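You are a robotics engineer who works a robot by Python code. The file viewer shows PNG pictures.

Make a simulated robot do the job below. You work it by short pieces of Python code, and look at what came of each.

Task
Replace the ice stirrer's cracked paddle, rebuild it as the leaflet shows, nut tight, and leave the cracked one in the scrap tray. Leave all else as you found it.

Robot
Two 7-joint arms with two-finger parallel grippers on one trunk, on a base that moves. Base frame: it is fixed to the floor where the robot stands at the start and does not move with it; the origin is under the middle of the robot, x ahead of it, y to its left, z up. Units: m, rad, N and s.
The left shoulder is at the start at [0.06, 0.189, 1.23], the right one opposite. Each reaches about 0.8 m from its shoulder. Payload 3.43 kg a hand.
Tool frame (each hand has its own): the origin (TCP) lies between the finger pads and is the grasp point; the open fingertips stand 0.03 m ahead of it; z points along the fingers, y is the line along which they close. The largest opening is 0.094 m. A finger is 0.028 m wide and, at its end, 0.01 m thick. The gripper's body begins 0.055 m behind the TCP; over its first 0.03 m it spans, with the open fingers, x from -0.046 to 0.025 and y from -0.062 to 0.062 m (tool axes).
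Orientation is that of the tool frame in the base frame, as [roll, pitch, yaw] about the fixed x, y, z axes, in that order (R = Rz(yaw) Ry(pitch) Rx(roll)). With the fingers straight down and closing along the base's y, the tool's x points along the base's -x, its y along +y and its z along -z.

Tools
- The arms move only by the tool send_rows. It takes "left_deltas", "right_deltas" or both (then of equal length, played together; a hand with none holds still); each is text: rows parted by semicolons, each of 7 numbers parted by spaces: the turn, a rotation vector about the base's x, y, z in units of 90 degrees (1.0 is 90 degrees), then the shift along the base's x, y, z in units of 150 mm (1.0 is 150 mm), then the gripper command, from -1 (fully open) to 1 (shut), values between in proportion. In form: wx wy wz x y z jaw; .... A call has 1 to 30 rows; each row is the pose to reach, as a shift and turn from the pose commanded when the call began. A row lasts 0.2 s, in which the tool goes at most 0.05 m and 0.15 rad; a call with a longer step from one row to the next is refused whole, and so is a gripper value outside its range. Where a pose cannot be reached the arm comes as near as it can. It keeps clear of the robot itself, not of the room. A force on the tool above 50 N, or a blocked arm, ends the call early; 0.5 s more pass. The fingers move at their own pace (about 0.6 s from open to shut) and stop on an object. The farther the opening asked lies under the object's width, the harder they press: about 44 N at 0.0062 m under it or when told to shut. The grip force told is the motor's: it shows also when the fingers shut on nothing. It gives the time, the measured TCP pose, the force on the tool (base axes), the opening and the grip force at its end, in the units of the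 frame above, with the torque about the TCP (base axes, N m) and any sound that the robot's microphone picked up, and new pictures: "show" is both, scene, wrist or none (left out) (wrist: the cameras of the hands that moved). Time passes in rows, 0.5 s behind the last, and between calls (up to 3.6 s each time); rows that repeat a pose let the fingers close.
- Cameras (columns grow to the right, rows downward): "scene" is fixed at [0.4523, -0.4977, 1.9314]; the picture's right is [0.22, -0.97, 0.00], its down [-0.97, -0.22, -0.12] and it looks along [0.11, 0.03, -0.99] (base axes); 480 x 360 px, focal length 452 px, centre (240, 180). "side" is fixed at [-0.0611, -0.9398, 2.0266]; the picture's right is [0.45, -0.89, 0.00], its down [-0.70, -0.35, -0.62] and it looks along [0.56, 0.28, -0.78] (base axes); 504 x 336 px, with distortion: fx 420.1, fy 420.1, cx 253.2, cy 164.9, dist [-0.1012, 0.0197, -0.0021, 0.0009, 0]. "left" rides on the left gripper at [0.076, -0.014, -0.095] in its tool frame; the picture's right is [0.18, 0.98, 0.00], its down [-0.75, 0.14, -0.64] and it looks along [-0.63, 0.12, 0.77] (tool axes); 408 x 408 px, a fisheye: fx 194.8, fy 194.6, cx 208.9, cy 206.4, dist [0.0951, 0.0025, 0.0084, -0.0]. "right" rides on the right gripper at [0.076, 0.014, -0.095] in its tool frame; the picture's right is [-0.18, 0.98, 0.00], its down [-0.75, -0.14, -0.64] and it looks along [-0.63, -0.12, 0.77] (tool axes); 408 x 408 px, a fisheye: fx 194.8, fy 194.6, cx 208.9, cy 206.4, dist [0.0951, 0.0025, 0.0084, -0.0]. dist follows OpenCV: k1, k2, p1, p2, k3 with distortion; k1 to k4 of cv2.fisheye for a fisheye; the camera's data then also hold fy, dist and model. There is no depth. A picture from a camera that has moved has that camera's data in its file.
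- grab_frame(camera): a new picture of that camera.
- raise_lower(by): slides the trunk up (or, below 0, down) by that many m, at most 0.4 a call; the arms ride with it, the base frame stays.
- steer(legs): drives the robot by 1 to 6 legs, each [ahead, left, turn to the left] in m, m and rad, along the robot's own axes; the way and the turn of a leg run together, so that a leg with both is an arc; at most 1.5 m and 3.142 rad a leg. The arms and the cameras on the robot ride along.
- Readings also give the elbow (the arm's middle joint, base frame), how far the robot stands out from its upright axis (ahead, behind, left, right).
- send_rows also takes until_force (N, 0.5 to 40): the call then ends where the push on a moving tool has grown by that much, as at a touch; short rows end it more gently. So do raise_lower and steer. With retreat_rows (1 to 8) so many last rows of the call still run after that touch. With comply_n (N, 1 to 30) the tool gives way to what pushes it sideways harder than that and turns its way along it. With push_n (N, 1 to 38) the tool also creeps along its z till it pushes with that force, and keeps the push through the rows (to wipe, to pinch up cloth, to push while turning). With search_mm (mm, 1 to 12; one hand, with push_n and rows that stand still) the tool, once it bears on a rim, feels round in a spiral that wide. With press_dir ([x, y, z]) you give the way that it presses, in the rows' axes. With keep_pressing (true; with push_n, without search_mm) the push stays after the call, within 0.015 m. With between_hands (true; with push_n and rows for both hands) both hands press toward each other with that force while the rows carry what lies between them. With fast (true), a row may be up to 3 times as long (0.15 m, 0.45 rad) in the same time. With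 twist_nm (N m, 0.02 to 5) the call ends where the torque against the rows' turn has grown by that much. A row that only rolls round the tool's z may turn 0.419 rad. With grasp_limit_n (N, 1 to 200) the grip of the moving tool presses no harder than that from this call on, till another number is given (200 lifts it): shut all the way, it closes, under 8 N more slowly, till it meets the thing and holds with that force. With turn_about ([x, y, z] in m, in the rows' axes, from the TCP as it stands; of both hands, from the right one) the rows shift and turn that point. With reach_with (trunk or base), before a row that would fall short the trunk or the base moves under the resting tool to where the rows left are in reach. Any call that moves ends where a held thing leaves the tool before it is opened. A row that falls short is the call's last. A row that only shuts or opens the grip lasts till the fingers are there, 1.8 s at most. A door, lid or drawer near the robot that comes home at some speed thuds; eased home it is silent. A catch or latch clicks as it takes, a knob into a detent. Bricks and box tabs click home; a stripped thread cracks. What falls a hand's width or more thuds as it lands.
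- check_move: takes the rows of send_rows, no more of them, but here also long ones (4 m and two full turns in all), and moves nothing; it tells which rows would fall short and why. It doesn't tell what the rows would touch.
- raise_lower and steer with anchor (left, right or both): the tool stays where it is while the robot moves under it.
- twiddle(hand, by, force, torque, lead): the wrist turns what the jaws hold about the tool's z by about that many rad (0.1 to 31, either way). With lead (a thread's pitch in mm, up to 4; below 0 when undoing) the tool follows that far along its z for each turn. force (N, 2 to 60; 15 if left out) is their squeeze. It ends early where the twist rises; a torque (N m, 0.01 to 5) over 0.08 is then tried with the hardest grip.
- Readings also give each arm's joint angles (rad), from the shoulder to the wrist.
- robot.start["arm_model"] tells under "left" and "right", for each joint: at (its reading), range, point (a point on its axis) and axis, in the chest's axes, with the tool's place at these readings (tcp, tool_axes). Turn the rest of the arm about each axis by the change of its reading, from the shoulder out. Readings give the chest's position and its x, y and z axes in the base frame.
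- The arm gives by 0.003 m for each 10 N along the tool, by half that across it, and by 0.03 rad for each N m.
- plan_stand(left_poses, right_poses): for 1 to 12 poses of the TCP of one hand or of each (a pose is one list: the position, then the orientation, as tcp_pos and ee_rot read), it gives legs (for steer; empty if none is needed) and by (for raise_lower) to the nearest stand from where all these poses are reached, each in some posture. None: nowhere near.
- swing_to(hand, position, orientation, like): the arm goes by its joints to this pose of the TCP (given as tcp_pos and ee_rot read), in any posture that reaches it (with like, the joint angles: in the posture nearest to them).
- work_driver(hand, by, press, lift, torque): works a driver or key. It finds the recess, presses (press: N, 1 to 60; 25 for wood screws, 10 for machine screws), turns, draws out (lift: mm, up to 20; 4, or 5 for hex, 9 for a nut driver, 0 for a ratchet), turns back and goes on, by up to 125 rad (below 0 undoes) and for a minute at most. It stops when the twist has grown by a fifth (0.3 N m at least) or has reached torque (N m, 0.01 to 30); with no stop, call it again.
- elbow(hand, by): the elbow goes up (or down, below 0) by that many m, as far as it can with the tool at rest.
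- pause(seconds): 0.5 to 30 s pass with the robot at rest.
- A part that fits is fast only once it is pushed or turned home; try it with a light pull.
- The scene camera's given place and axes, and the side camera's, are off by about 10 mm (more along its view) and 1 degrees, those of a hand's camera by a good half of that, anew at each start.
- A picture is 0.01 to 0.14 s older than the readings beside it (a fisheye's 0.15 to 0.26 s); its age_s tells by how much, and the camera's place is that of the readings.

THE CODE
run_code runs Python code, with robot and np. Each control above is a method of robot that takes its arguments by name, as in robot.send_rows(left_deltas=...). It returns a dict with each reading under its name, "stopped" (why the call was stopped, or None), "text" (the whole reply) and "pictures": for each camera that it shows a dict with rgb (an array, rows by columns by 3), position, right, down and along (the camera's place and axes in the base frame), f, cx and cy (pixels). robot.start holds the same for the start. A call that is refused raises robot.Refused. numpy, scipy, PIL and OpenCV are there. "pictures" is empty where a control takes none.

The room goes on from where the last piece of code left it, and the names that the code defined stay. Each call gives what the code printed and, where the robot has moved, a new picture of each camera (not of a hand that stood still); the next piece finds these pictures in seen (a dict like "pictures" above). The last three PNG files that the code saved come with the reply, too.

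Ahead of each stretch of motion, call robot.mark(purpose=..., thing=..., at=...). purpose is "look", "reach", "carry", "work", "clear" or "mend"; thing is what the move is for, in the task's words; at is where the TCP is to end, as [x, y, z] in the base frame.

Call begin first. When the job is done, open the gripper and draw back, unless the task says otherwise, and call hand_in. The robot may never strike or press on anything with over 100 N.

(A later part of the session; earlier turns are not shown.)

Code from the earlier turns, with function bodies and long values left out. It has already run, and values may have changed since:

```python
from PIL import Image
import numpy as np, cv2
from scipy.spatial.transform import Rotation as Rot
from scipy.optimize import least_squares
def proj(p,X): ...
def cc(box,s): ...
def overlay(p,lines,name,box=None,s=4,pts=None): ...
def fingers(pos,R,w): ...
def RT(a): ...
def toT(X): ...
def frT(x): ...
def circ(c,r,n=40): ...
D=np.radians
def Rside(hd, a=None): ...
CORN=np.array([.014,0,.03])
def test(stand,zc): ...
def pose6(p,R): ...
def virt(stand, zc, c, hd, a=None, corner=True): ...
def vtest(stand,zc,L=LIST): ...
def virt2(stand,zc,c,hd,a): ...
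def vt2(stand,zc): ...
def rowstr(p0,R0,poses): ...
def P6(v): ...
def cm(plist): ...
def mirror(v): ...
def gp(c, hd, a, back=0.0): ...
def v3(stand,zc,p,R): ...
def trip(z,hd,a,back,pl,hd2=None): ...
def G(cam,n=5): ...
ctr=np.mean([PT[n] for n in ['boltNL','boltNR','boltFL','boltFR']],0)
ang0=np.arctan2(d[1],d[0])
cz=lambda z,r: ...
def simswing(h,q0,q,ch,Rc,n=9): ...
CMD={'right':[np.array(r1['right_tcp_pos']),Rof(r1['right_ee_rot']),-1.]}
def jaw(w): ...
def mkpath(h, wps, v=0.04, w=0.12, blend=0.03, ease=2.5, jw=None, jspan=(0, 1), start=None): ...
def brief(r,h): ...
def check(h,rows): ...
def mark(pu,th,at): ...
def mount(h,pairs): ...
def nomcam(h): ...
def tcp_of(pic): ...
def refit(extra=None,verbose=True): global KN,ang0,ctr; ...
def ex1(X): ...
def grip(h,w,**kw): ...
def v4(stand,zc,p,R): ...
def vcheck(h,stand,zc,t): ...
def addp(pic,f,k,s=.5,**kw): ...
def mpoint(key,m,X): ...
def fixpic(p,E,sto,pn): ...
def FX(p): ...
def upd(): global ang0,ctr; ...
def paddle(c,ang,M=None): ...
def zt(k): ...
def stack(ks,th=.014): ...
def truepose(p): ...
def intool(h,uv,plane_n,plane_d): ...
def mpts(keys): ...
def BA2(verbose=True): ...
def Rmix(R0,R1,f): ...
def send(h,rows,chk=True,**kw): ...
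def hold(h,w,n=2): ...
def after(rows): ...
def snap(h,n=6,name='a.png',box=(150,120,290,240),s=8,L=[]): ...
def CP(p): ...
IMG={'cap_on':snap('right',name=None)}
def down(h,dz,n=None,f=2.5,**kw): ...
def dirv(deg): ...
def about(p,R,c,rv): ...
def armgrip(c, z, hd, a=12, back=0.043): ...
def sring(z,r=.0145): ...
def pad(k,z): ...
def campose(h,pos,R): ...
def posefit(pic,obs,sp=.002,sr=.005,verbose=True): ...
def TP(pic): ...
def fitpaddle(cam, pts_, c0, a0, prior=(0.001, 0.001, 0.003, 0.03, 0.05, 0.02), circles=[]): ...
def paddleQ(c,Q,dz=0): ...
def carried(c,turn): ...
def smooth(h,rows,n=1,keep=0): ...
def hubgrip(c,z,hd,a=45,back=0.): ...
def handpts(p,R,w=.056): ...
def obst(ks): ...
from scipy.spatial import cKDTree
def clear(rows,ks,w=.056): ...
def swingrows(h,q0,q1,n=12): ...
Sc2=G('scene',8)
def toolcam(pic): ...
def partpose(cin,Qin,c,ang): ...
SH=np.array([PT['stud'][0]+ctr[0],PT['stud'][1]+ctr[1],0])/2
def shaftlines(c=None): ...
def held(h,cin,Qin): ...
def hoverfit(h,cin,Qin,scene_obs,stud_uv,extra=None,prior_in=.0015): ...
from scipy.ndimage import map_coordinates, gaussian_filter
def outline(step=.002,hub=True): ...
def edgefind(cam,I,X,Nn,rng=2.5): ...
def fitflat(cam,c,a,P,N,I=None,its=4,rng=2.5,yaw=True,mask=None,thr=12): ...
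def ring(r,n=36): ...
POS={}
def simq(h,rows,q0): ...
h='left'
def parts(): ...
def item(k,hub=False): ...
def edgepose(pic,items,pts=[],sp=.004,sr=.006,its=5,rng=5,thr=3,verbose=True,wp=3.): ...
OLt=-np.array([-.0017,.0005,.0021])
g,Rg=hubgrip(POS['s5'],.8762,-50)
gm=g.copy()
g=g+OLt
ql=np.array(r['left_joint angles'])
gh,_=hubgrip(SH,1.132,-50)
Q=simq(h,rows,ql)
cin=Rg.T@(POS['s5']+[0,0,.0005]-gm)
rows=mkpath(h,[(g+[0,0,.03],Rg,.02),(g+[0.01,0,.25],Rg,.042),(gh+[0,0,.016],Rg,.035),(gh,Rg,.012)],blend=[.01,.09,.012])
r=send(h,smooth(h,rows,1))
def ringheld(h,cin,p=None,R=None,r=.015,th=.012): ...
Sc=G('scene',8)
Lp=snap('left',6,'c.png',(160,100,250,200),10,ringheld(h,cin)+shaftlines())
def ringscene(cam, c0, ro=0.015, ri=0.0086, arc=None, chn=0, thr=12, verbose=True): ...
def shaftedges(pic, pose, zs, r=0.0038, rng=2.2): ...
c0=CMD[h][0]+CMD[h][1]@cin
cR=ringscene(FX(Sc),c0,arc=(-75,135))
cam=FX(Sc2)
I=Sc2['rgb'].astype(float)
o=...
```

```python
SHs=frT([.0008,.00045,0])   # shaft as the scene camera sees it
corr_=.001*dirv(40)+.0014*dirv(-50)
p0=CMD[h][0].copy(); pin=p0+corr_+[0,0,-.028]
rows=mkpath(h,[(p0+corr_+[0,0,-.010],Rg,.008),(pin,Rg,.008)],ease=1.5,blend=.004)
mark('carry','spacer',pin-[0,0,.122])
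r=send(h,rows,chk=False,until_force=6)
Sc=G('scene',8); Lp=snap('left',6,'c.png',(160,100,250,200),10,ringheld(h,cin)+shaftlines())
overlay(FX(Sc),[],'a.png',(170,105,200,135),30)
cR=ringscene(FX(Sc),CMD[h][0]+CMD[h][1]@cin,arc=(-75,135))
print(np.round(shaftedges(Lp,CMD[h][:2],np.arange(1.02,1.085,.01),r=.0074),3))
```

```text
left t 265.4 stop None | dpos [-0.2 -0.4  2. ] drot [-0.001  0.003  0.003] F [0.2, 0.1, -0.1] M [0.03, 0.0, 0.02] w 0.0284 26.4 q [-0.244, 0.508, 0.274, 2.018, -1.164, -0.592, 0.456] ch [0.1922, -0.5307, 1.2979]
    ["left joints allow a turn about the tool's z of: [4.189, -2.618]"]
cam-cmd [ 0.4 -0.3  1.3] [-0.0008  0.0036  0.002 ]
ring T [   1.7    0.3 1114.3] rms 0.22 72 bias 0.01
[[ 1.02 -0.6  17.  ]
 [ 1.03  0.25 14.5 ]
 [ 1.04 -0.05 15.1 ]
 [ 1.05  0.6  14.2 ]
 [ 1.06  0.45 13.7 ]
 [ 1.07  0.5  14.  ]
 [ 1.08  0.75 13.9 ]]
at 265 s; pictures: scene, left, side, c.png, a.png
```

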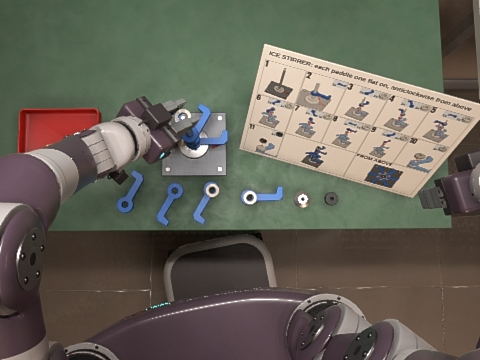

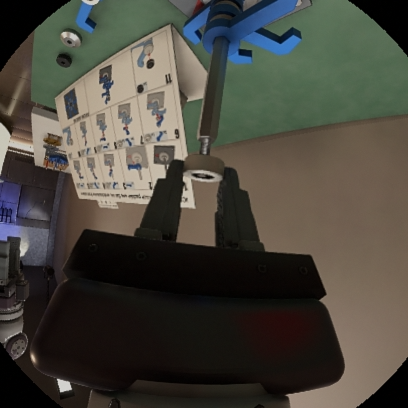

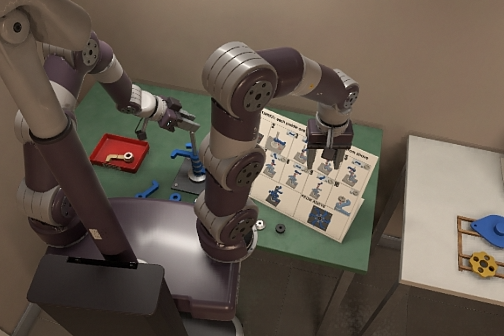

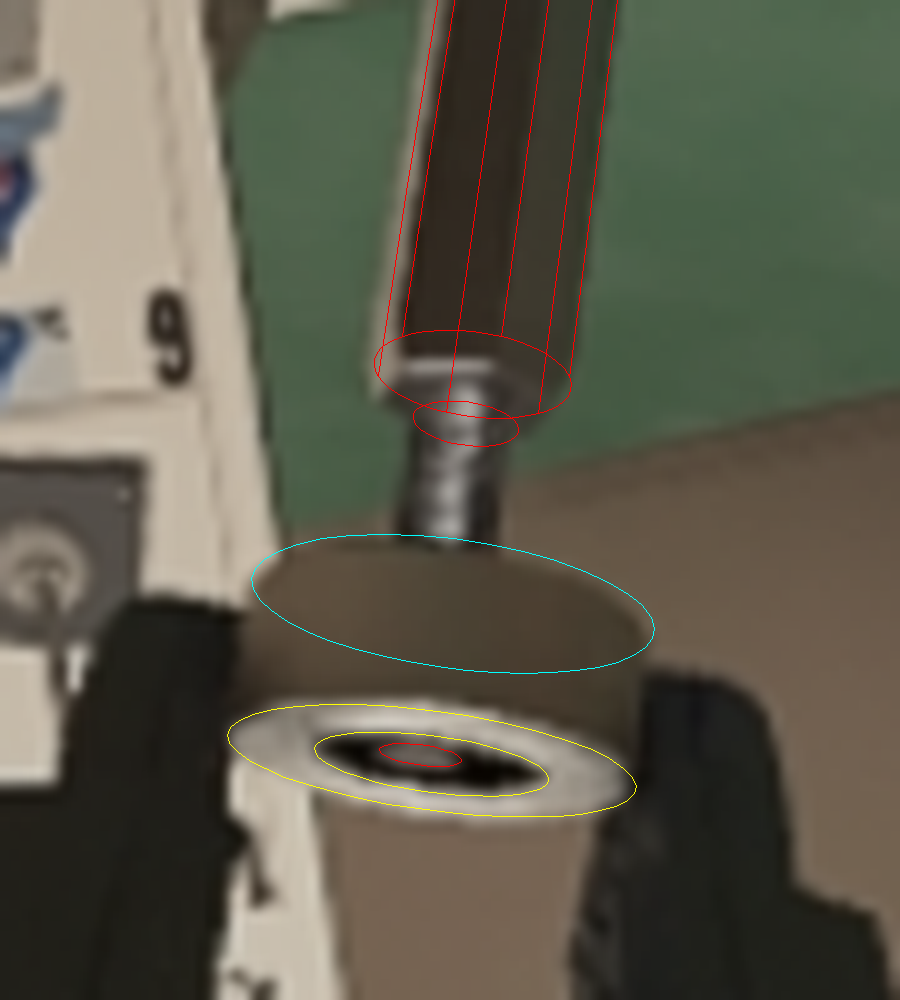

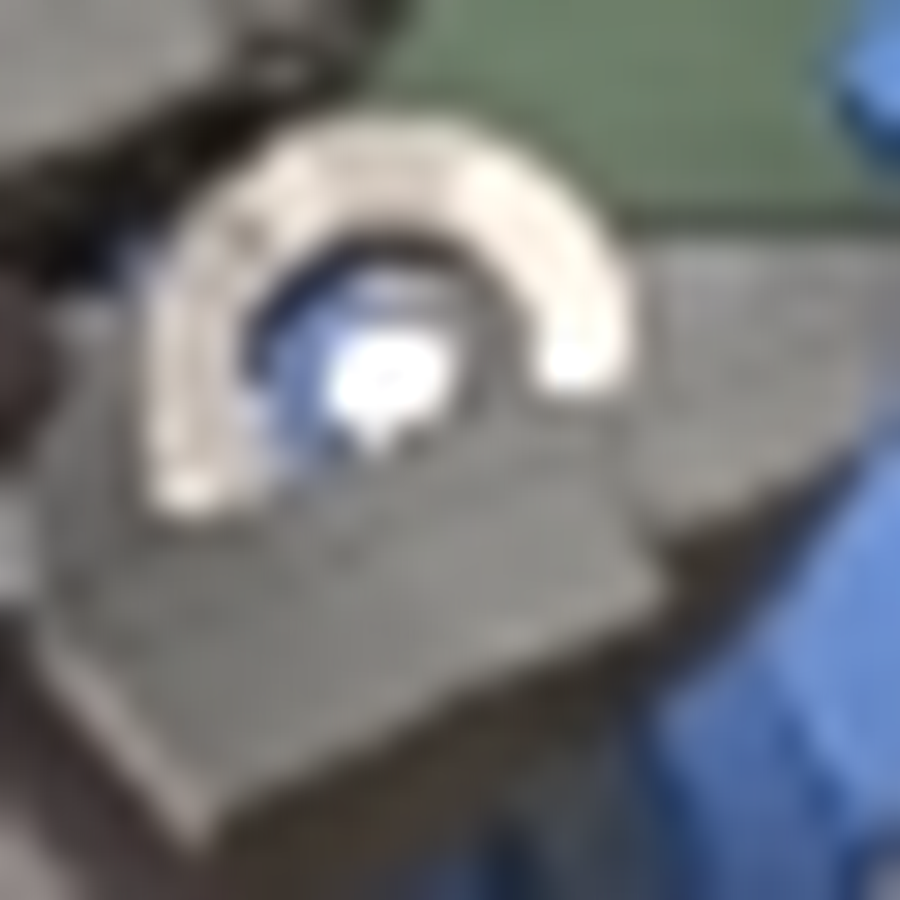

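```python
def slide(h,dz,dxy=np.zeros(3),f=6,over=.003,first=.010):
    # straight down by dz (slow at the hex entry and at the seat), trimming dxy in the first rows
    p0,R0,j0=CMD[h]; zs=[.003,.007]+list(np.arange(.011,first+.0101,.004)); 
    n=int(np.ceil((dz-.006-zs[-1])/.005)); zs+=list(np.linspace(zs[-1],dz-.006,n+1)[1:]) if n>0 else []
    zs=[z for z in zs if z<dz-.0055]+[dz-.003,dz-.001]+list(np.arange(dz+.001,dz+over+1e-6,.002))
    while len(zs)>30:
        k=zs.index(next(z for z in zs if z>first+.0105)); m=len(zs)-k-(3+len(np.arange(dz+.001,dz+over+1e-6,.002))); tail=zs[k+m:]; zs=zs[:k]+list(np.linspace(zs[k-1],tail[0],m+1)[1:-1])+tail
    rows=[(p0+dxy*min(1,z/.007)+[0,0,-z],R0,j0) for z in zs]
    return send(h,rows,chk=False,until_force=f)
mark('carry','spacer',CMD[h][0]-[0,0,.123])
r=slide(h,.123,-.0007*dirv(40)-.0005*dirv(-50))
print(CMD[h][0]+CMD[h][1]@cin)
Lp=snap('left',6,'c.png',(140,80,270,210),8,ringheld(h,cin)+shaftlines())
```

```text
left t 272.1 stop stopped in row 29 (left hand): the force on the tool changed by as much as was asked; the commanded pose now lies on the row's line, as far along as the tool got | dpos [ 0.5 -0.8 -0.5] drot [-0.002  0.001  0.001] F [-0.3, -1.1, -0.5] M [-0.06, 0.07, 0.02] w 0.0284 26.5 q [-0.241, 0.799, 0.459, 1.787, -0.89, -0.726, 0.108] ch [0.1922, -0.531, 1.2978]
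    ["left joints allow a turn about the tool's z of: [3.665, -2.967]", "stopped in row 29 (left hand): the force on the tool changed by as much as was asked; the commanded pose now lies on the row's line, as far along as the tool got"]
STOPPED at [ 0.621  -0.3707  1.0132] off line 0.000589578560026906
[ 0.6299 -0.3776  0.9924]
cam-cmd [-1.  -0.3  0.5] [-0.0029 -0.001   0.0026]
at 272 s; pictures: scene, left, side, c.png
```

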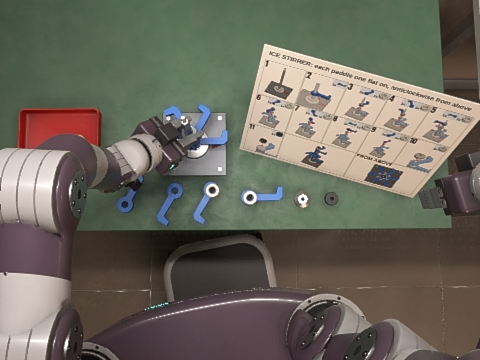

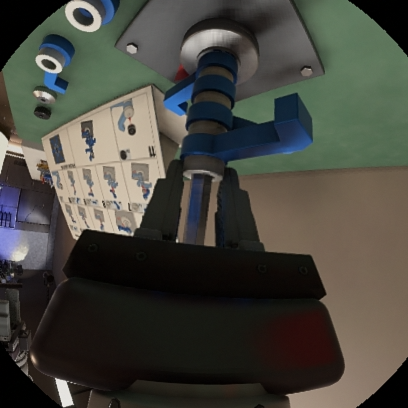

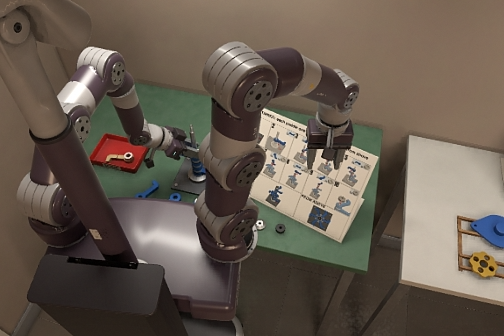

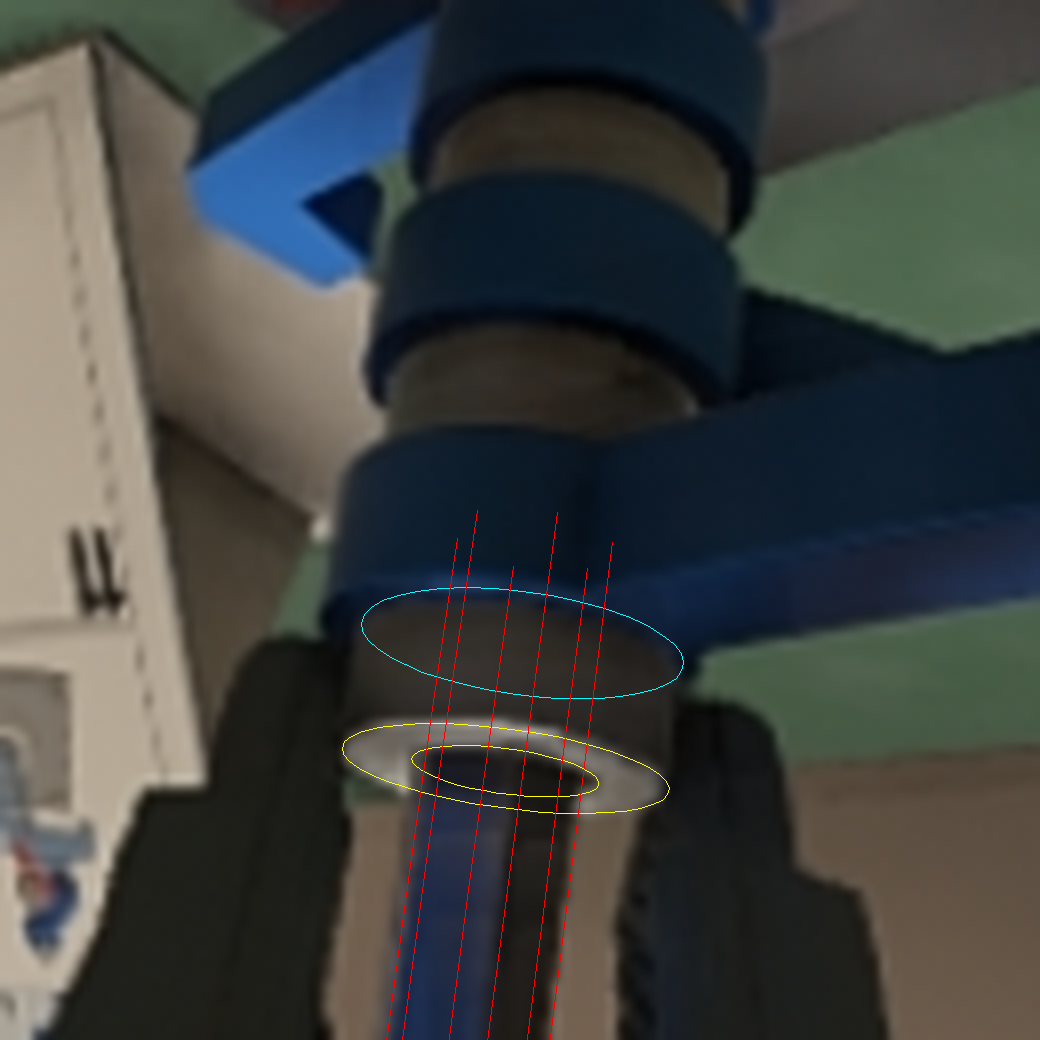

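```python
o=fitflat(FX(Sc),*POS['p5'],*outline()); print(toT(o[0]),np.degrees(o[1]-ang0),o[2:]); POS['p5']=(o[0],o[1]); S5=POS.pop('s5')
overlay(FX(Sc),parts(),'a.png',(110,160,300,225),7)
x=edgepose(IMG['s_a_tab'],[item('p5'),item('p6'),item('p8',True)],[(S5,cc((140,110),9)(570,595))])
def obstacles(ks):
    O=list(obst([]))
    P,N=outline(.004)
    for k in ks:
        for dz in (0,-.007,-.014): O+=list(P@RT(D(-90+60*(k-1))).T+[0,0,.979+(k-4)*.026+dz])
    return np.array(O)
def clear2(rows,ks,w=None):
    T=cKDTree(obstacles(ks)); out=[]
    for p,R,j in rows:
        ww=(1-j)*.047 if w is None else w
        H=np.vstack([handpts(p,R,ww),np.array([[x,s*y,z] for s in(-1,1) for x in(-.014,0,.014) for y in(ww/2,ww/2+.006,ww/2+.012) for z in(.03,.022,.015,.007)])@R.T+p])
        out.append(int(T.query(toT(H))[0].min()*1000))
    return out
p0,R0,_=CMD[h]; ql=np.array(r['left_joint angles'])
gm,Rg=hubgrip(POS['p5'][0],.8626,-50); g=gm+OLt
rows=mkpath(h,[(p0-.045*dirv(-50)+[0,0,.012],Rg,.025),(g+[0,0,.10],Rg,.035),(g+[0,0,.015],Rg,.035),(g,Rg,.008)],blend=[.015,.04,.01],start=[p0,R0,jaw(.048)],jw=jaw(.049))
rows=[(p0,R0,jaw(.048))]*2+rows
print(len(rows),clear2(rows,[1,2,3,4]),[np.round(toT(p+R@CORN),3).tolist() for p,R,j in rows])
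```

```text
[-0.1103  0.0429  0.874 ] 149.74360088737347 (0.1830093315624979, 120, np.float64(-0.15207016394773643))
true-cmd mm [-0.9  0.9  1.5] +- [0.2 0.1 0.1] rot [-0.     -0.0026  0.0004] med res 0.40 235 [-1.3  0.2]
13 [6, 6, 7, 8, 12, 10, 32, 47, 60, 65, 66, 66, 66] [[0.001, -0.0, 0.982], [0.001, -0.0, 0.982], [-0.002, 0.003, 0.983], [-0.011, 0.014, 0.987], [-0.027, 0.03, 0.992], [-0.057, 0.037, 0.982], [-0.088, 0.04, 0.967], [-0.107, 0.042, 0.939], [-0.109, 0.042, 0.904], [-0.109, 0.042, 0.874], [-0.109, 0.042, 0.867], [-0.109, 0.042, 0.862], [-0.109, 0.042, 0.86]]
at 272 s; pictures: a.png
```

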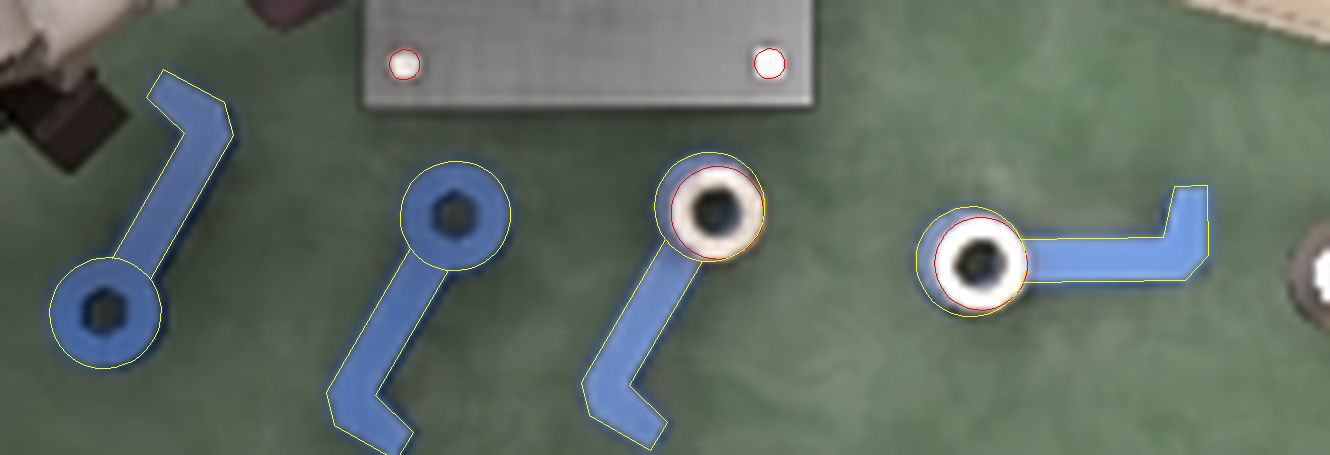

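```python
OLt=np.array([.0011,-.0008,-.0015]); g=gm+OLt
rows=mkpath(h,[(p0-.045*dirv(-50)+[0,0,.014],Rg,.025),(g+[0,0,.125],Rg,.035),(g+[0,0,.018],Rg,.035),(g,Rg,.007)],blend=[.015,.04,.01],start=[p0,R0,jaw(.048)],jw=jaw(.049))
print(clear2(rows,[1,2,3,4]))
mark('clear','spacer',p0)
r=send(h,[(p0,R0,jaw(.048))]*2,chk=False)
mark('reach','paddle 5',g)
r=send(h,smooth(h,rows,1,keep=2)+[(g,Rg,jaw(.029))]*3)
Lp=snap('left',6,None); Lp['true']=(gm,Rg); IMG['p5_tab2']=Lp
overlay(TP(Lp),parts()+fingers(gm,Rg,r['left_gripper_width']),'c.png',(100,70,270,220),7)
Sc=G('scene',8); overlay(FX(Sc),parts()+fingers(gm,Rg,r['left_gripper_width']),'a.png',(135,165,200,220),11)
```

```text
[7, 9, 15, 17, 40, 49, 55, 66, 66, 67, 67, 67]
left t 272.9 stop None | dpos [ 0.2 -1.  -0.5] drot [-0.003  0.003  0.002] F [0.4, 0.5, -0.2] M [-0.02, 0.0, 0.04] w 0.0484 0.1 q [-0.243, 0.798, 0.461, 1.789, -0.888, -0.724, 0.108] ch [0.1923, -0.5308, 1.2979]
    ['left_mean force: [-0.07, -0.18, -0.04]', 'right_mean force: [-0.14, 0.06, -0.18]', "left joints allow a turn about the tool's z of: [3.665, -2.967]"]
left t 276.5 stop None | dpos [-0.1 -0.4  0.9] drot [-0.004 -0.001  0.001] F [-0.2, 0.2, -0.8] M [0.01, 0.01, 0.04] w 0.0341 34.2 q [-0.084, 1.058, 0.756, 1.672, -0.759, -1.014, -0.333] ch [0.1922, -0.5305, 1.2979]
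    ['left_mean force: [-0.1, 0.47, 0.17]', 'right_mean force: [-0.15, -0.2, 0.15]', "left joints allow a turn about the tool's z of: [2.793, -3.316]"]
cam-cmd [ 0.9 -0.3 -0.2] [-0.0036 -0.0007  0.001 ]
at 277 s; pictures: scene, left, side, c.png, a.png
```

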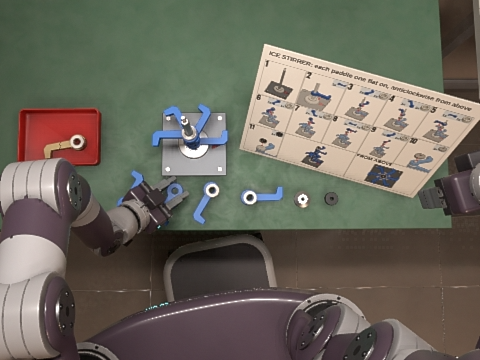

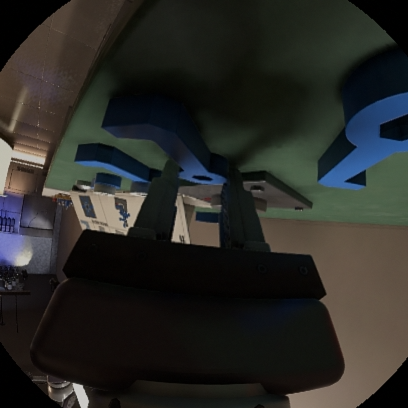

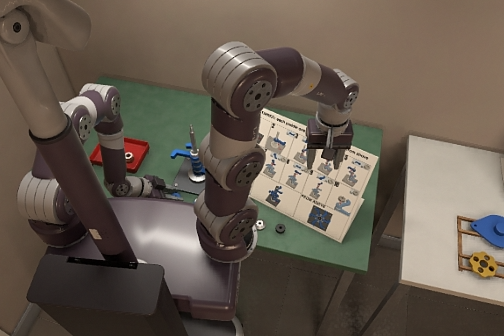

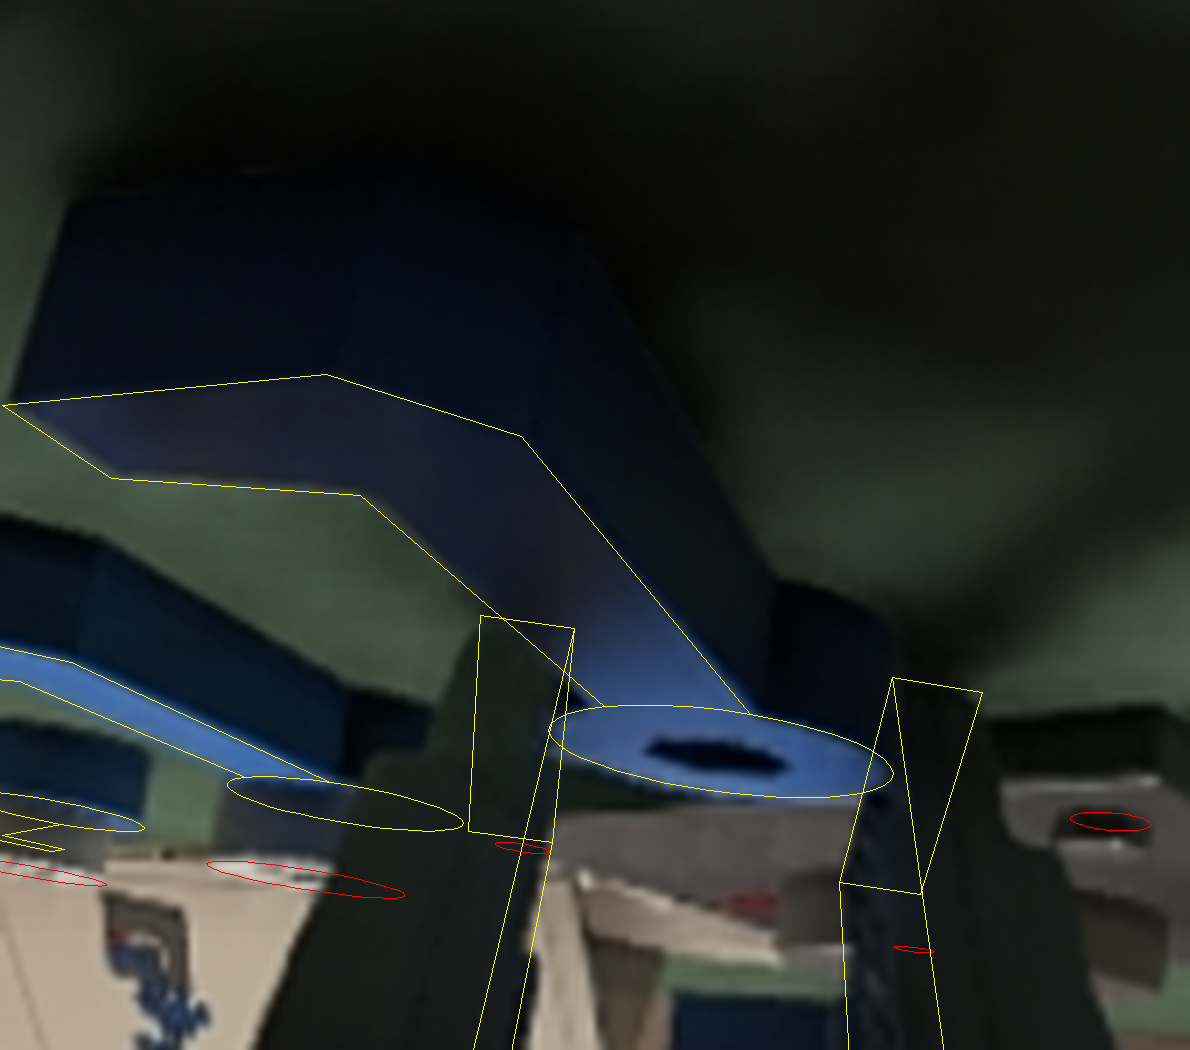

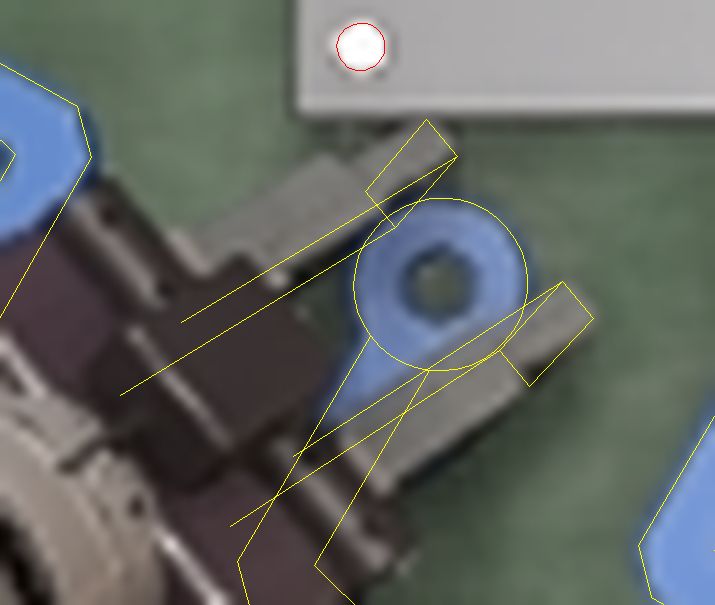

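```python
def inhandfit(pic,cin,Qin,sp=.0015,sr=.02,its=5,rng=4,thr=1.0,hub=True,verbose=True):
    cam=toolcam(pic); I=gaussian_filter(pic['rgb'][...,2].astype(float)-.8*pic['rgb'][...,1],.7); P,N=outline(hub=hub); x=np.zeros(6)
    tf=lambda x:(cin+x[:3],Qin@Rot.from_rotvec(x[3:]).as_matrix())
    for it in range(its):
        c,Q=tf(x); X=P@Q.T+c; u=proj(cam,X); tg=proj(cam,X+(np.cross([0,0,1],N)@Q.T)*.0005)-u; n=proj(cam,X+(N@Q.T)*.0005)-u
        tg/=np.linalg.norm(tg,axis=1)[:,None]; nn=np.stack([tg[:,1],-tg[:,0]],1); nn*=np.sign((nn*n).sum(1))[:,None]
        rr=max(1.5,rng*.6**it); s_=np.arange(-rr,rr+.01,.1); W=u[:,None]+nn[:,None]*s_[None,:,None]
        V=map_coordinates(I,[W[...,1]-.5,W[...,0]-.5],order=3,mode='nearest'); g=-np.gradient(V,axis=1)*10; e=u+nn*s_[g.argmax(1)][:,None]
        vis=(np.abs(X[:,1])<.0135)|(X[:,0]>.022)
        ok=(g.max(1)>thr)&vis
        f=lambda x:np.r_[((proj(cam,P@tf(x)[1].T+tf(x)[0])-e)*nn).sum(1)[ok]/1.2,x[:3]/[sp,.0003,sp],x[3:]/[.008,sr,sr]]
        s=least_squares(f,x,x_scale=.01,loss='soft_l1'); x=s.x
    sd_=np.sqrt(np.diag(np.linalg.inv(s.jac.T@s.jac)))
    if verbose: print('in-hand shift mm',np.round(x[:3]*1000,1),'+-',np.round(sd_[:3]*1000,1),'roll,droop,yaw deg',np.round(np.degrees(x[3:]),2),'+-',np.round(np.degrees(sd_[3:]),2),'med %.2f'%np.median(np.abs(s.fun[:-6])*1.2),ok.sum())
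    return tf(x)
cin=Rg.T@(POS['p5'][0]-gm); Qin=Rg.T@RT(POS['p5'][1])
c_,Q_=inhandfit(Lp,cin,Qin)
OS=.0002*dirv(40)+.0008*dirv(-50)
pin,Rp=partpose(cin,Qin,SH+OS+[0,0,1.1145],ang0+D(150))
g=CMD[h][0].copy()
rows=mkpath(h,[(g+[0,0,.03],Rg,.02),(g+[0.01,0,.265],Rg,.042),(pin+[0,0,.045],Rp,.035),(pin+[0,0,.024],Rp,.010),(pin,Rp,.007)],blend=[.01,.09,.012,.002])
rows=smooth(h,rows,1)
print(len(rows),[np.round(toT(p+R@cin),4).tolist() for p,R,j in rows[-11:]],clear2(rows,[1,2,3,4]))
```

```text
in-hand shift mm [ 0.5  0.2 -1.4] +- [0.5 0.3 0.9] roll,droop,yaw deg [ 0.22  0.13 -0.33] +- [0.4  0.28 0.47] med 0.29 89
18 [[-0.0913, 0.0362, 1.1107], [-0.0704, 0.028, 1.1361], [-0.0418, 0.0167, 1.1493], [-0.0158, 0.0063, 1.1536], [-0.0021, 0.0008, 1.1496], [0.0009, -0.0004, 1.1413], [0.0009, -0.0004, 1.1334], [0.0009, -0.0004, 1.1265], [0.0009, -0.0004, 1.1205], [0.0009, -0.0004, 1.1165], [0.0009, -0.0004, 1.1145]] [67, 66, 66, 57, 60, 75, 79, 70, 59, 48, 36, 31, 24, 18, 14, 14, 14, 14]
at 277 s; pictures: none, as the robot has not moved
```

```python
cin=(cin+c_)/2
pin,Rp=partpose(cin,Qin,SH+OS+[0,0,1.1145],ang0+D(150))
rows=mkpath(h,[(g+[0,0,.03],Rg,.02),(g+[0.01,0,.265],Rg,.042),(pin+[0,0,.047],Rp,.035),(pin+[0,0,.026],Rp,.009),(pin,Rp,.007)],blend=[.01,.09,.012,.002])
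mark('carry','paddle 5',pin-[0,0,.108])
r=send(h,smooth(h,rows,1))
Sc=G('scene',8); Lp=snap('left',6,'c.png',(100,70,270,220),7,held(h,cin,Qin)+shaftlines())
im1=overlay(FX(Sc),held(h,cin,Qin)[:2]+[(circ(SHs+[0,0,1.114],.003),'red')],None,(150,103,202,168),14); im2=overlay(FX(Sc),[],None,(150,103,202,168),14)
def side2(a,b,name='a.png'):
    W=Image.new('RGB',(a.width+b.width,max(a.height,b.height))); W.paste(a,(0,0)); W.paste(b,(a.width,0)); W.save(name)
side2(im1,im2)
c_,Q_=inhandfit(Lp,cin,Qin)
print(np.round(shaftedges(Lp,CMD[h][:2],np.arange(1.02,1.085,.01),r=.0074),3))
```

```text
left t 280.6 stop None | dpos [ 0.7 -0.9  0.2] drot [-0.004 -0.001 -0.004] F [0.2, -0.1, -0.3] M [0.01, -0.04, 0.02] w 0.0341 34.6 q [-0.243, 0.508, 0.29, 2.018, -1.14, -0.6, 0.426] ch [0.1923, -0.5307, 1.2979]
    ["left joints allow a turn about the tool's z of: [4.189, -2.618]"]
cam-cmd [-0.   0.2 -0.8] [-0.0013 -0.0004 -0.0009]
in-hand shift mm [ 0.6 -0.  -1.2] +- [0.5 0.3 0.9] roll,droop,yaw deg [-0.06  0.3  -0.27] +- [0.37 0.29 0.42] med 0.30 91
[[ 1.02 -0.95 17.1 ]
 [ 1.03  0.55 13.9 ]
 [ 1.04  0.1  15.  ]
 [ 1.05  0.75 13.7 ]
 [ 1.06  0.55 13.5 ]
 [ 1.07  0.65 13.7 ]
 [ 1.08  0.85 13.7 ]]
at 281 s; pictures: scene, left, side, c.png, a.png
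```

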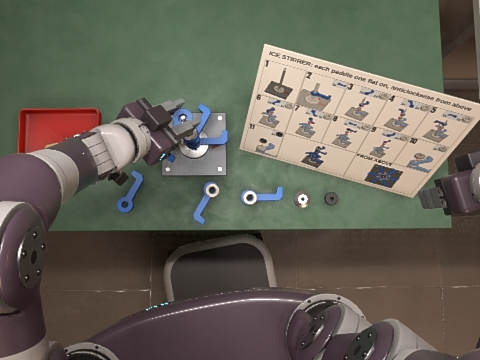

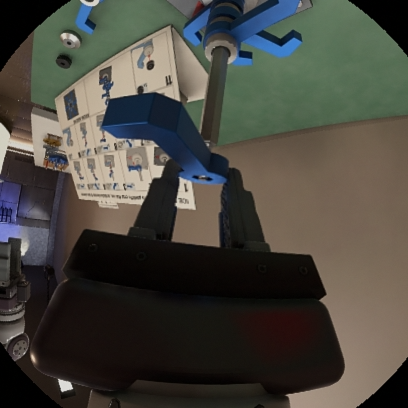

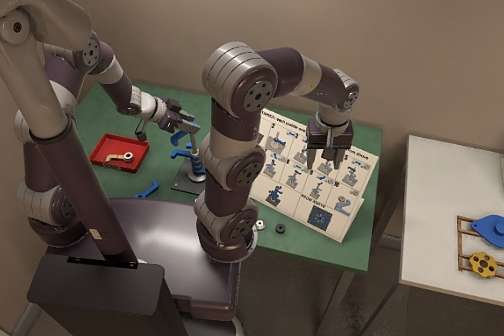

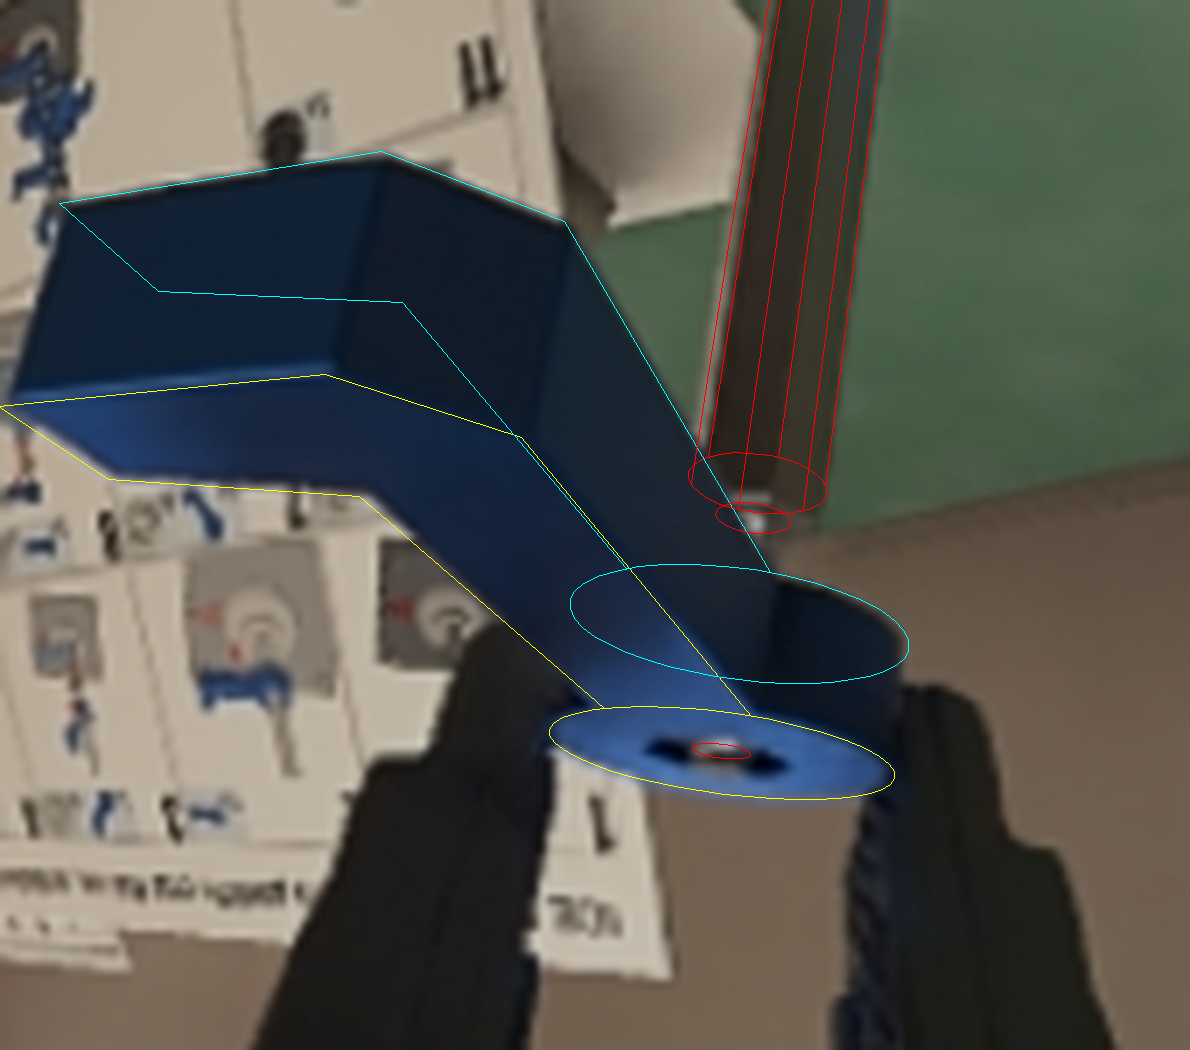

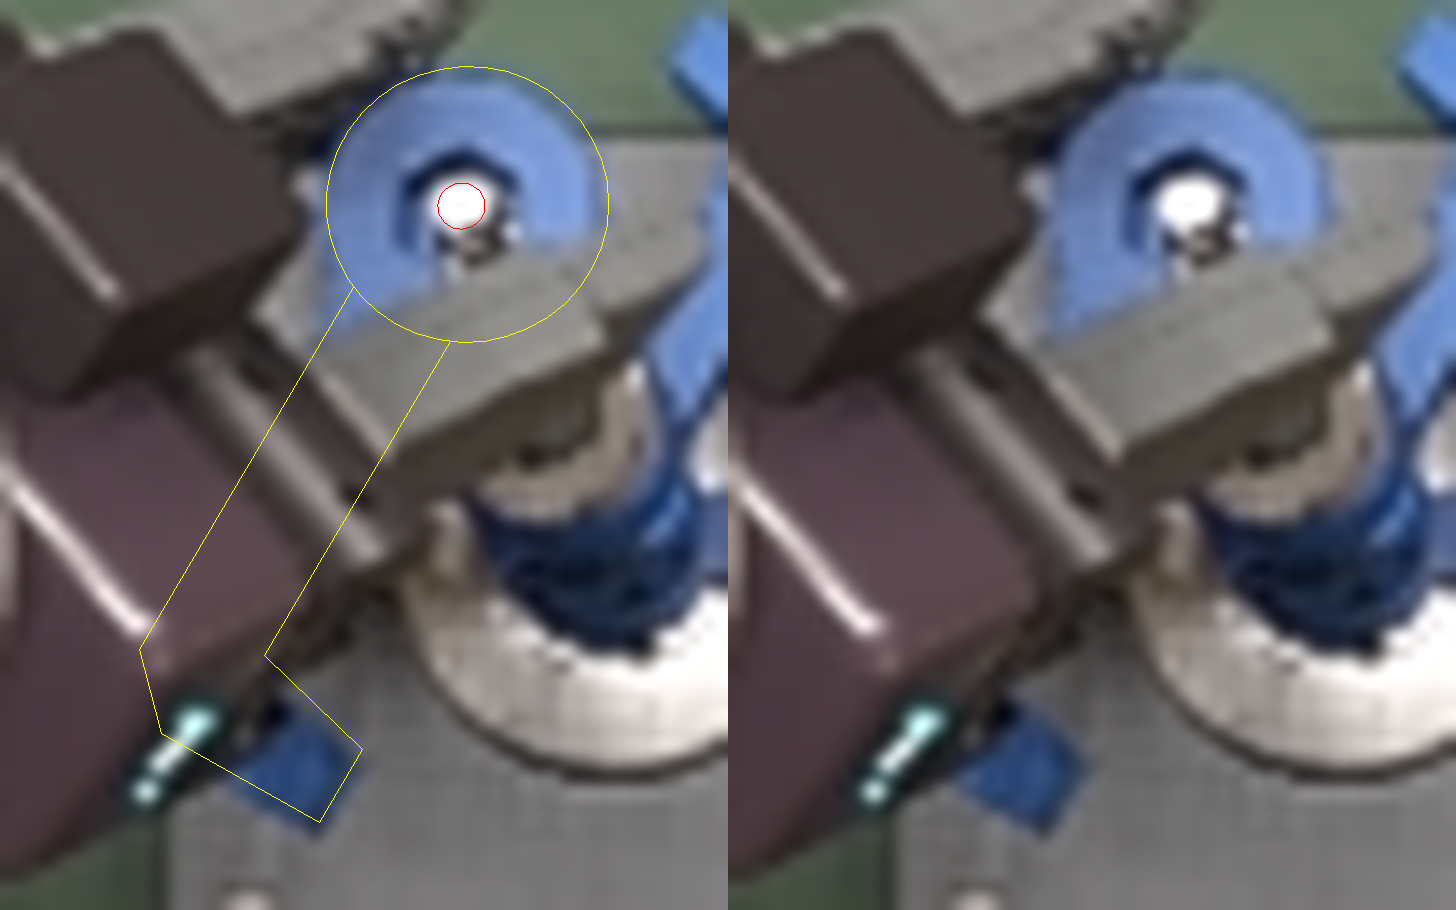

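```python
mark('carry','paddle 5',CMD[h][0]-[0,0,.1085])
r=slide(h,.1085,.0002*dirv(40)+.0006*dirv(-50))
print(CMD[h][0]+CMD[h][1]@cin)
Lp=snap('left',6,'c.png',(90,40,290,220),6,held(h,cin,Qin)+shaftlines())
```

```text
left t 286.5 stop stopped in row 26 (left hand): the force on the tool changed by as much as was asked; the commanded pose now lies on the row's line, as far along as the tool got | dpos [-0.5 -0.7  0.7] drot [-0.001  0.    -0.003] F [-0.4, 0.7, 0.7] M [0.0, -0.03, -0.05] w 0.0341 34.2 q [-0.244, 0.763, 0.45, 1.815, -0.902, -0.712, 0.127] ch [0.1924, -0.5308, 1.2978]
    ["left joints allow a turn about the tool's z of: [3.665, -2.967]", "stopped in row 26 (left hand): the force on the tool changed by as much as was asked; the commanded pose now lies on the row's line, as far along as the tool got"]
STOPPED at [ 0.6218 -0.3714  1.0263] off line 0.0017005984423359218
[ 0.6303 -0.3779  1.0069]
cam-cmd [-2.3 -1.3 -0.7] [-0.0011 -0.0014 -0.0034]
at 287 s; pictures: scene, left, side, c.png
```

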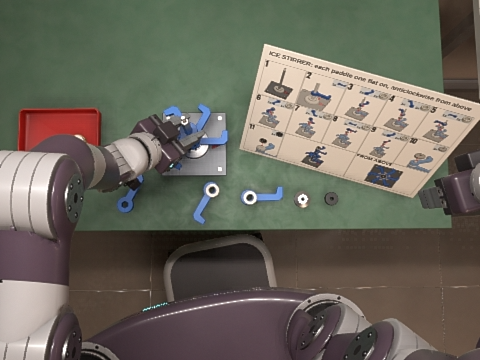

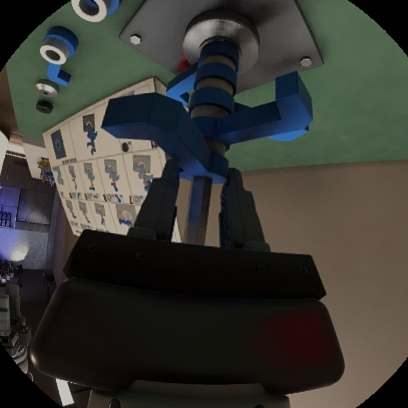

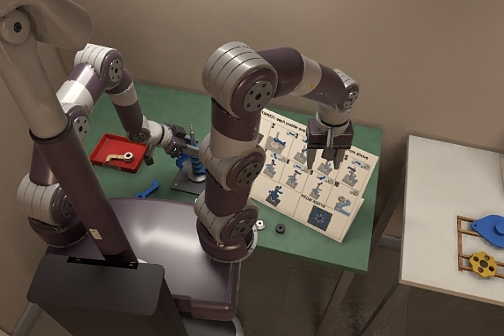

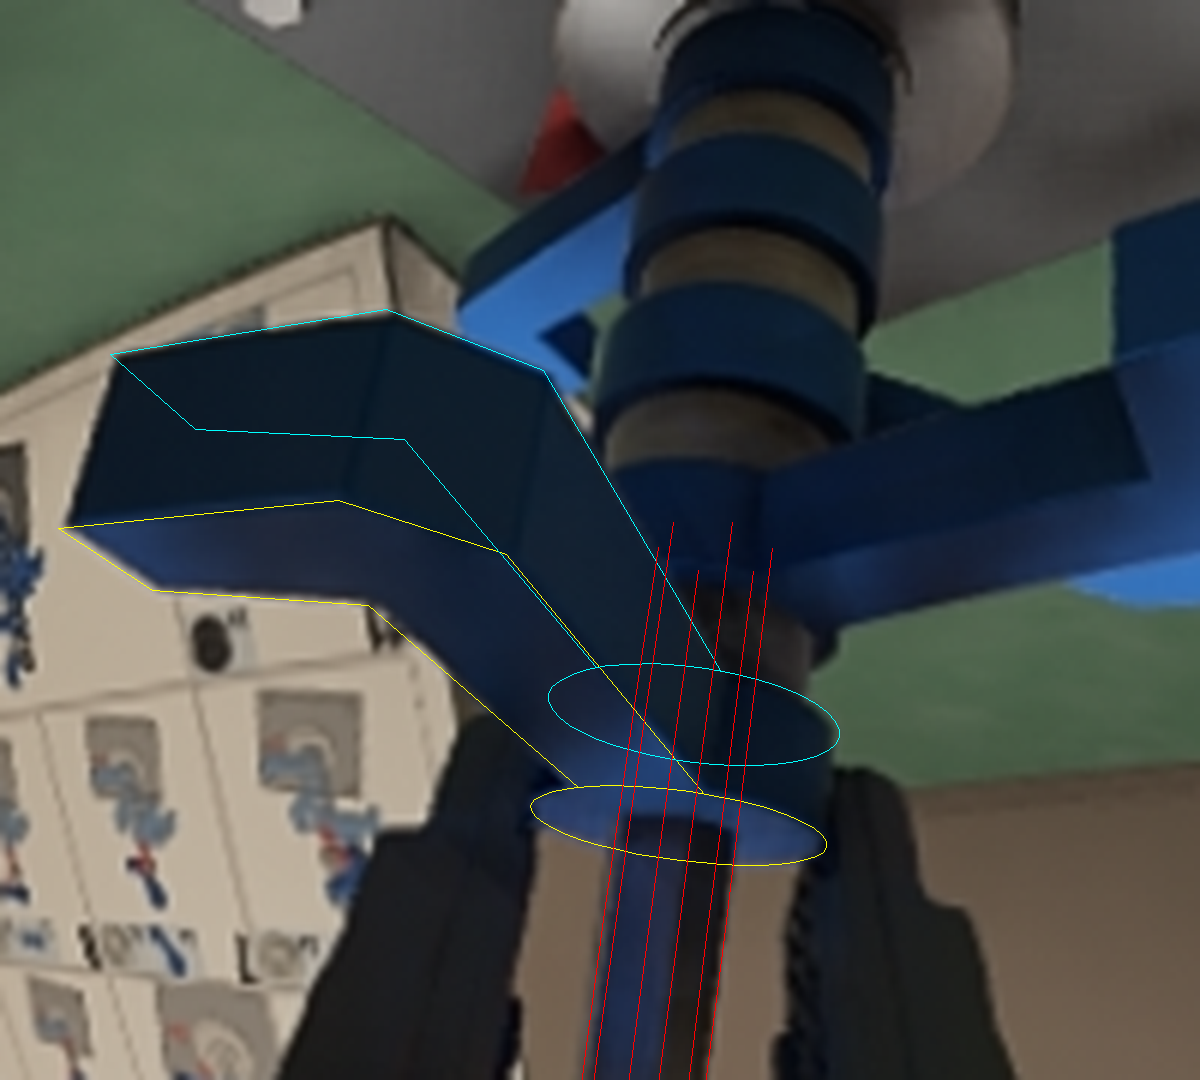

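```python
IMG['p5_on2']=Lp; P5=POS.pop('p5')
p0,R0,_=CMD[h]; ql=np.array(r['left_joint angles'])
OLt2=np.array([.0005,.0008,-.0012])
gm,Rg=hubgrip(POS['s6'],.8768,-10); g=gm+OLt2
w1=p0+[0,0,.024]-.004*dirv(-50); w2=p0+[0,0,.028]-.05*dirv(-50)
w3,R3=hubgrip(frT([-.125,-.02,0]),1.015,-15)
rows=mkpath(h,[(w1,R0,.02),(w2,R0,.03),(w3,R3,.04),(g+[0,0,.018],Rg,.04),(g,Rg,.007)],blend=[.01,.02,.04,.01],start=[p0,R0,jaw(.052)],jw=jaw(.046),jspan=(.6,.9))
rows=smooth(h,rows,1,keep=2)
print(len(rows),clear2(rows,[1,2,3,4,5]),[np.round(toT(p+R@CORN),3).tolist() for p,R,j in rows])
Q=simq(h,rows,ql); print(np.round(Q[-1],2),check(h,rows))
cin=Rg.T@(POS['s6']-gm)
pin,Rp=partpose(cin,Rg.T,SH+[0,0,1.1145],D(60))
up,Ru=hubgrip(frT([-.105,-.05,0]),1.10,50)
r2=mkpath(h,[(g+[0,0,.025],Rg,.02),(up,Ru,.042),(pin+[0,0,.047],Rp,.035),(pin+[0,0,.026],Rp,.009),(pin,Rp,.007)],blend=[.01,.06,.012,.002],start=[g,Rg,jaw(.024)])
Q=simq(h,r2,Q[-1,:7]); print(len(r2),np.round(Q[::2],2),clear2(r2,[1,2,3,4,5],.03),[np.round(toT(p+R@cin),3).tolist() for p,R,j in r2])
```

```text
16 [7, 9, 17, 20, 19, 14, 12, 14, 16, 16, 36, 55, 56, 58, 59, 60] [[0.001, -0.001, 0.999], [0.0, 0.001, 1.01], [-0.014, 0.016, 1.019], [-0.032, 0.025, 1.022], [-0.051, 0.023, 1.021], [-0.069, 0.013, 1.02], [-0.087, 0.003, 1.018], [-0.102, -0.007, 1.014], [-0.113, -0.017, 1.001], [-0.117, -0.027, 0.972], [-0.115, -0.035, 0.935], [-0.112, -0.04, 0.904], [-0.11, -0.042, 0.888], [-0.11, -0.042, 0.882], [-0.11, -0.042, 0.878], [-0.11, -0.042, 0.876]]
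[-0.92  1.01  0.75  1.71  0.44 -1.07  0.2   0.  ] True
22 [[-0.92  1.    0.75  1.72  0.44 -1.07  0.2   0.  ]
 [-0.95  0.89  0.73  1.81  0.52 -1.03  0.2   0.  ]
 [-1.05  0.77  0.63  1.9   0.86 -0.88  0.17  0.01]
 [-1.1   0.71  0.48  1.95  1.27 -0.78 -0.01  0.02]
 [-1.12  0.68  0.32  1.95  1.72 -0.79 -0.27  0.02]
 [-1.09  0.67  0.2   1.88  2.06 -0.91 -0.49  0.01]
 [-0.98  0.64  0.13  1.84  2.11 -0.96 -0.67  0.  ]
 [-0.84  0.66  0.08  1.75  2.09 -0.95 -0.84  0.  ]
 [-0.84  0.69  0.09  1.74  2.07 -0.93 -0.8   0.  ]
 [-0.84  0.72  0.11  1.73  2.05 -0.92 -0.76  0.  ]
 [-0.84  0.74  0.12  1.73  2.03 -0.91 -0.74  0.  ]] [59, 55, 56, 48, 37, 35, 39, 53, 70, 85, 79, 65, 50, 39, 40, 33, 25, 20, 16, 14, 14, 14] [[-0.11, -0.042, 0.889], [-0.11, -0.042, 0.9], [-0.11, -0.043, 0.92], [-0.109, -0.043, 0.943], [-0.108, -0.044, 0.965], [-0.107, -0.045, 0.987], [-0.106, -0.046, 1.01], [-0.106, -0.047, 1.032], [-0.105, -0.047, 1.054], [-0.103, -0.047, 1.075], [-0.097, -0.044, 1.093], [-0.082, -0.038, 1.115], [-0.056, -0.027, 1.134], [-0.028, -0.013, 1.148], [-0.001, -0.001, 1.157], [0.0, 0.0, 1.149], [0.0, 0.0, 1.14], [0.0, 0.0, 1.133], [0.0, 0.0, 1.126], [0.0, 0.0, 1.12], [0.0, 0.0, 1.116], [0.0, 0.0, 1.114]]
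at 287 s; pictures: scene, side
```

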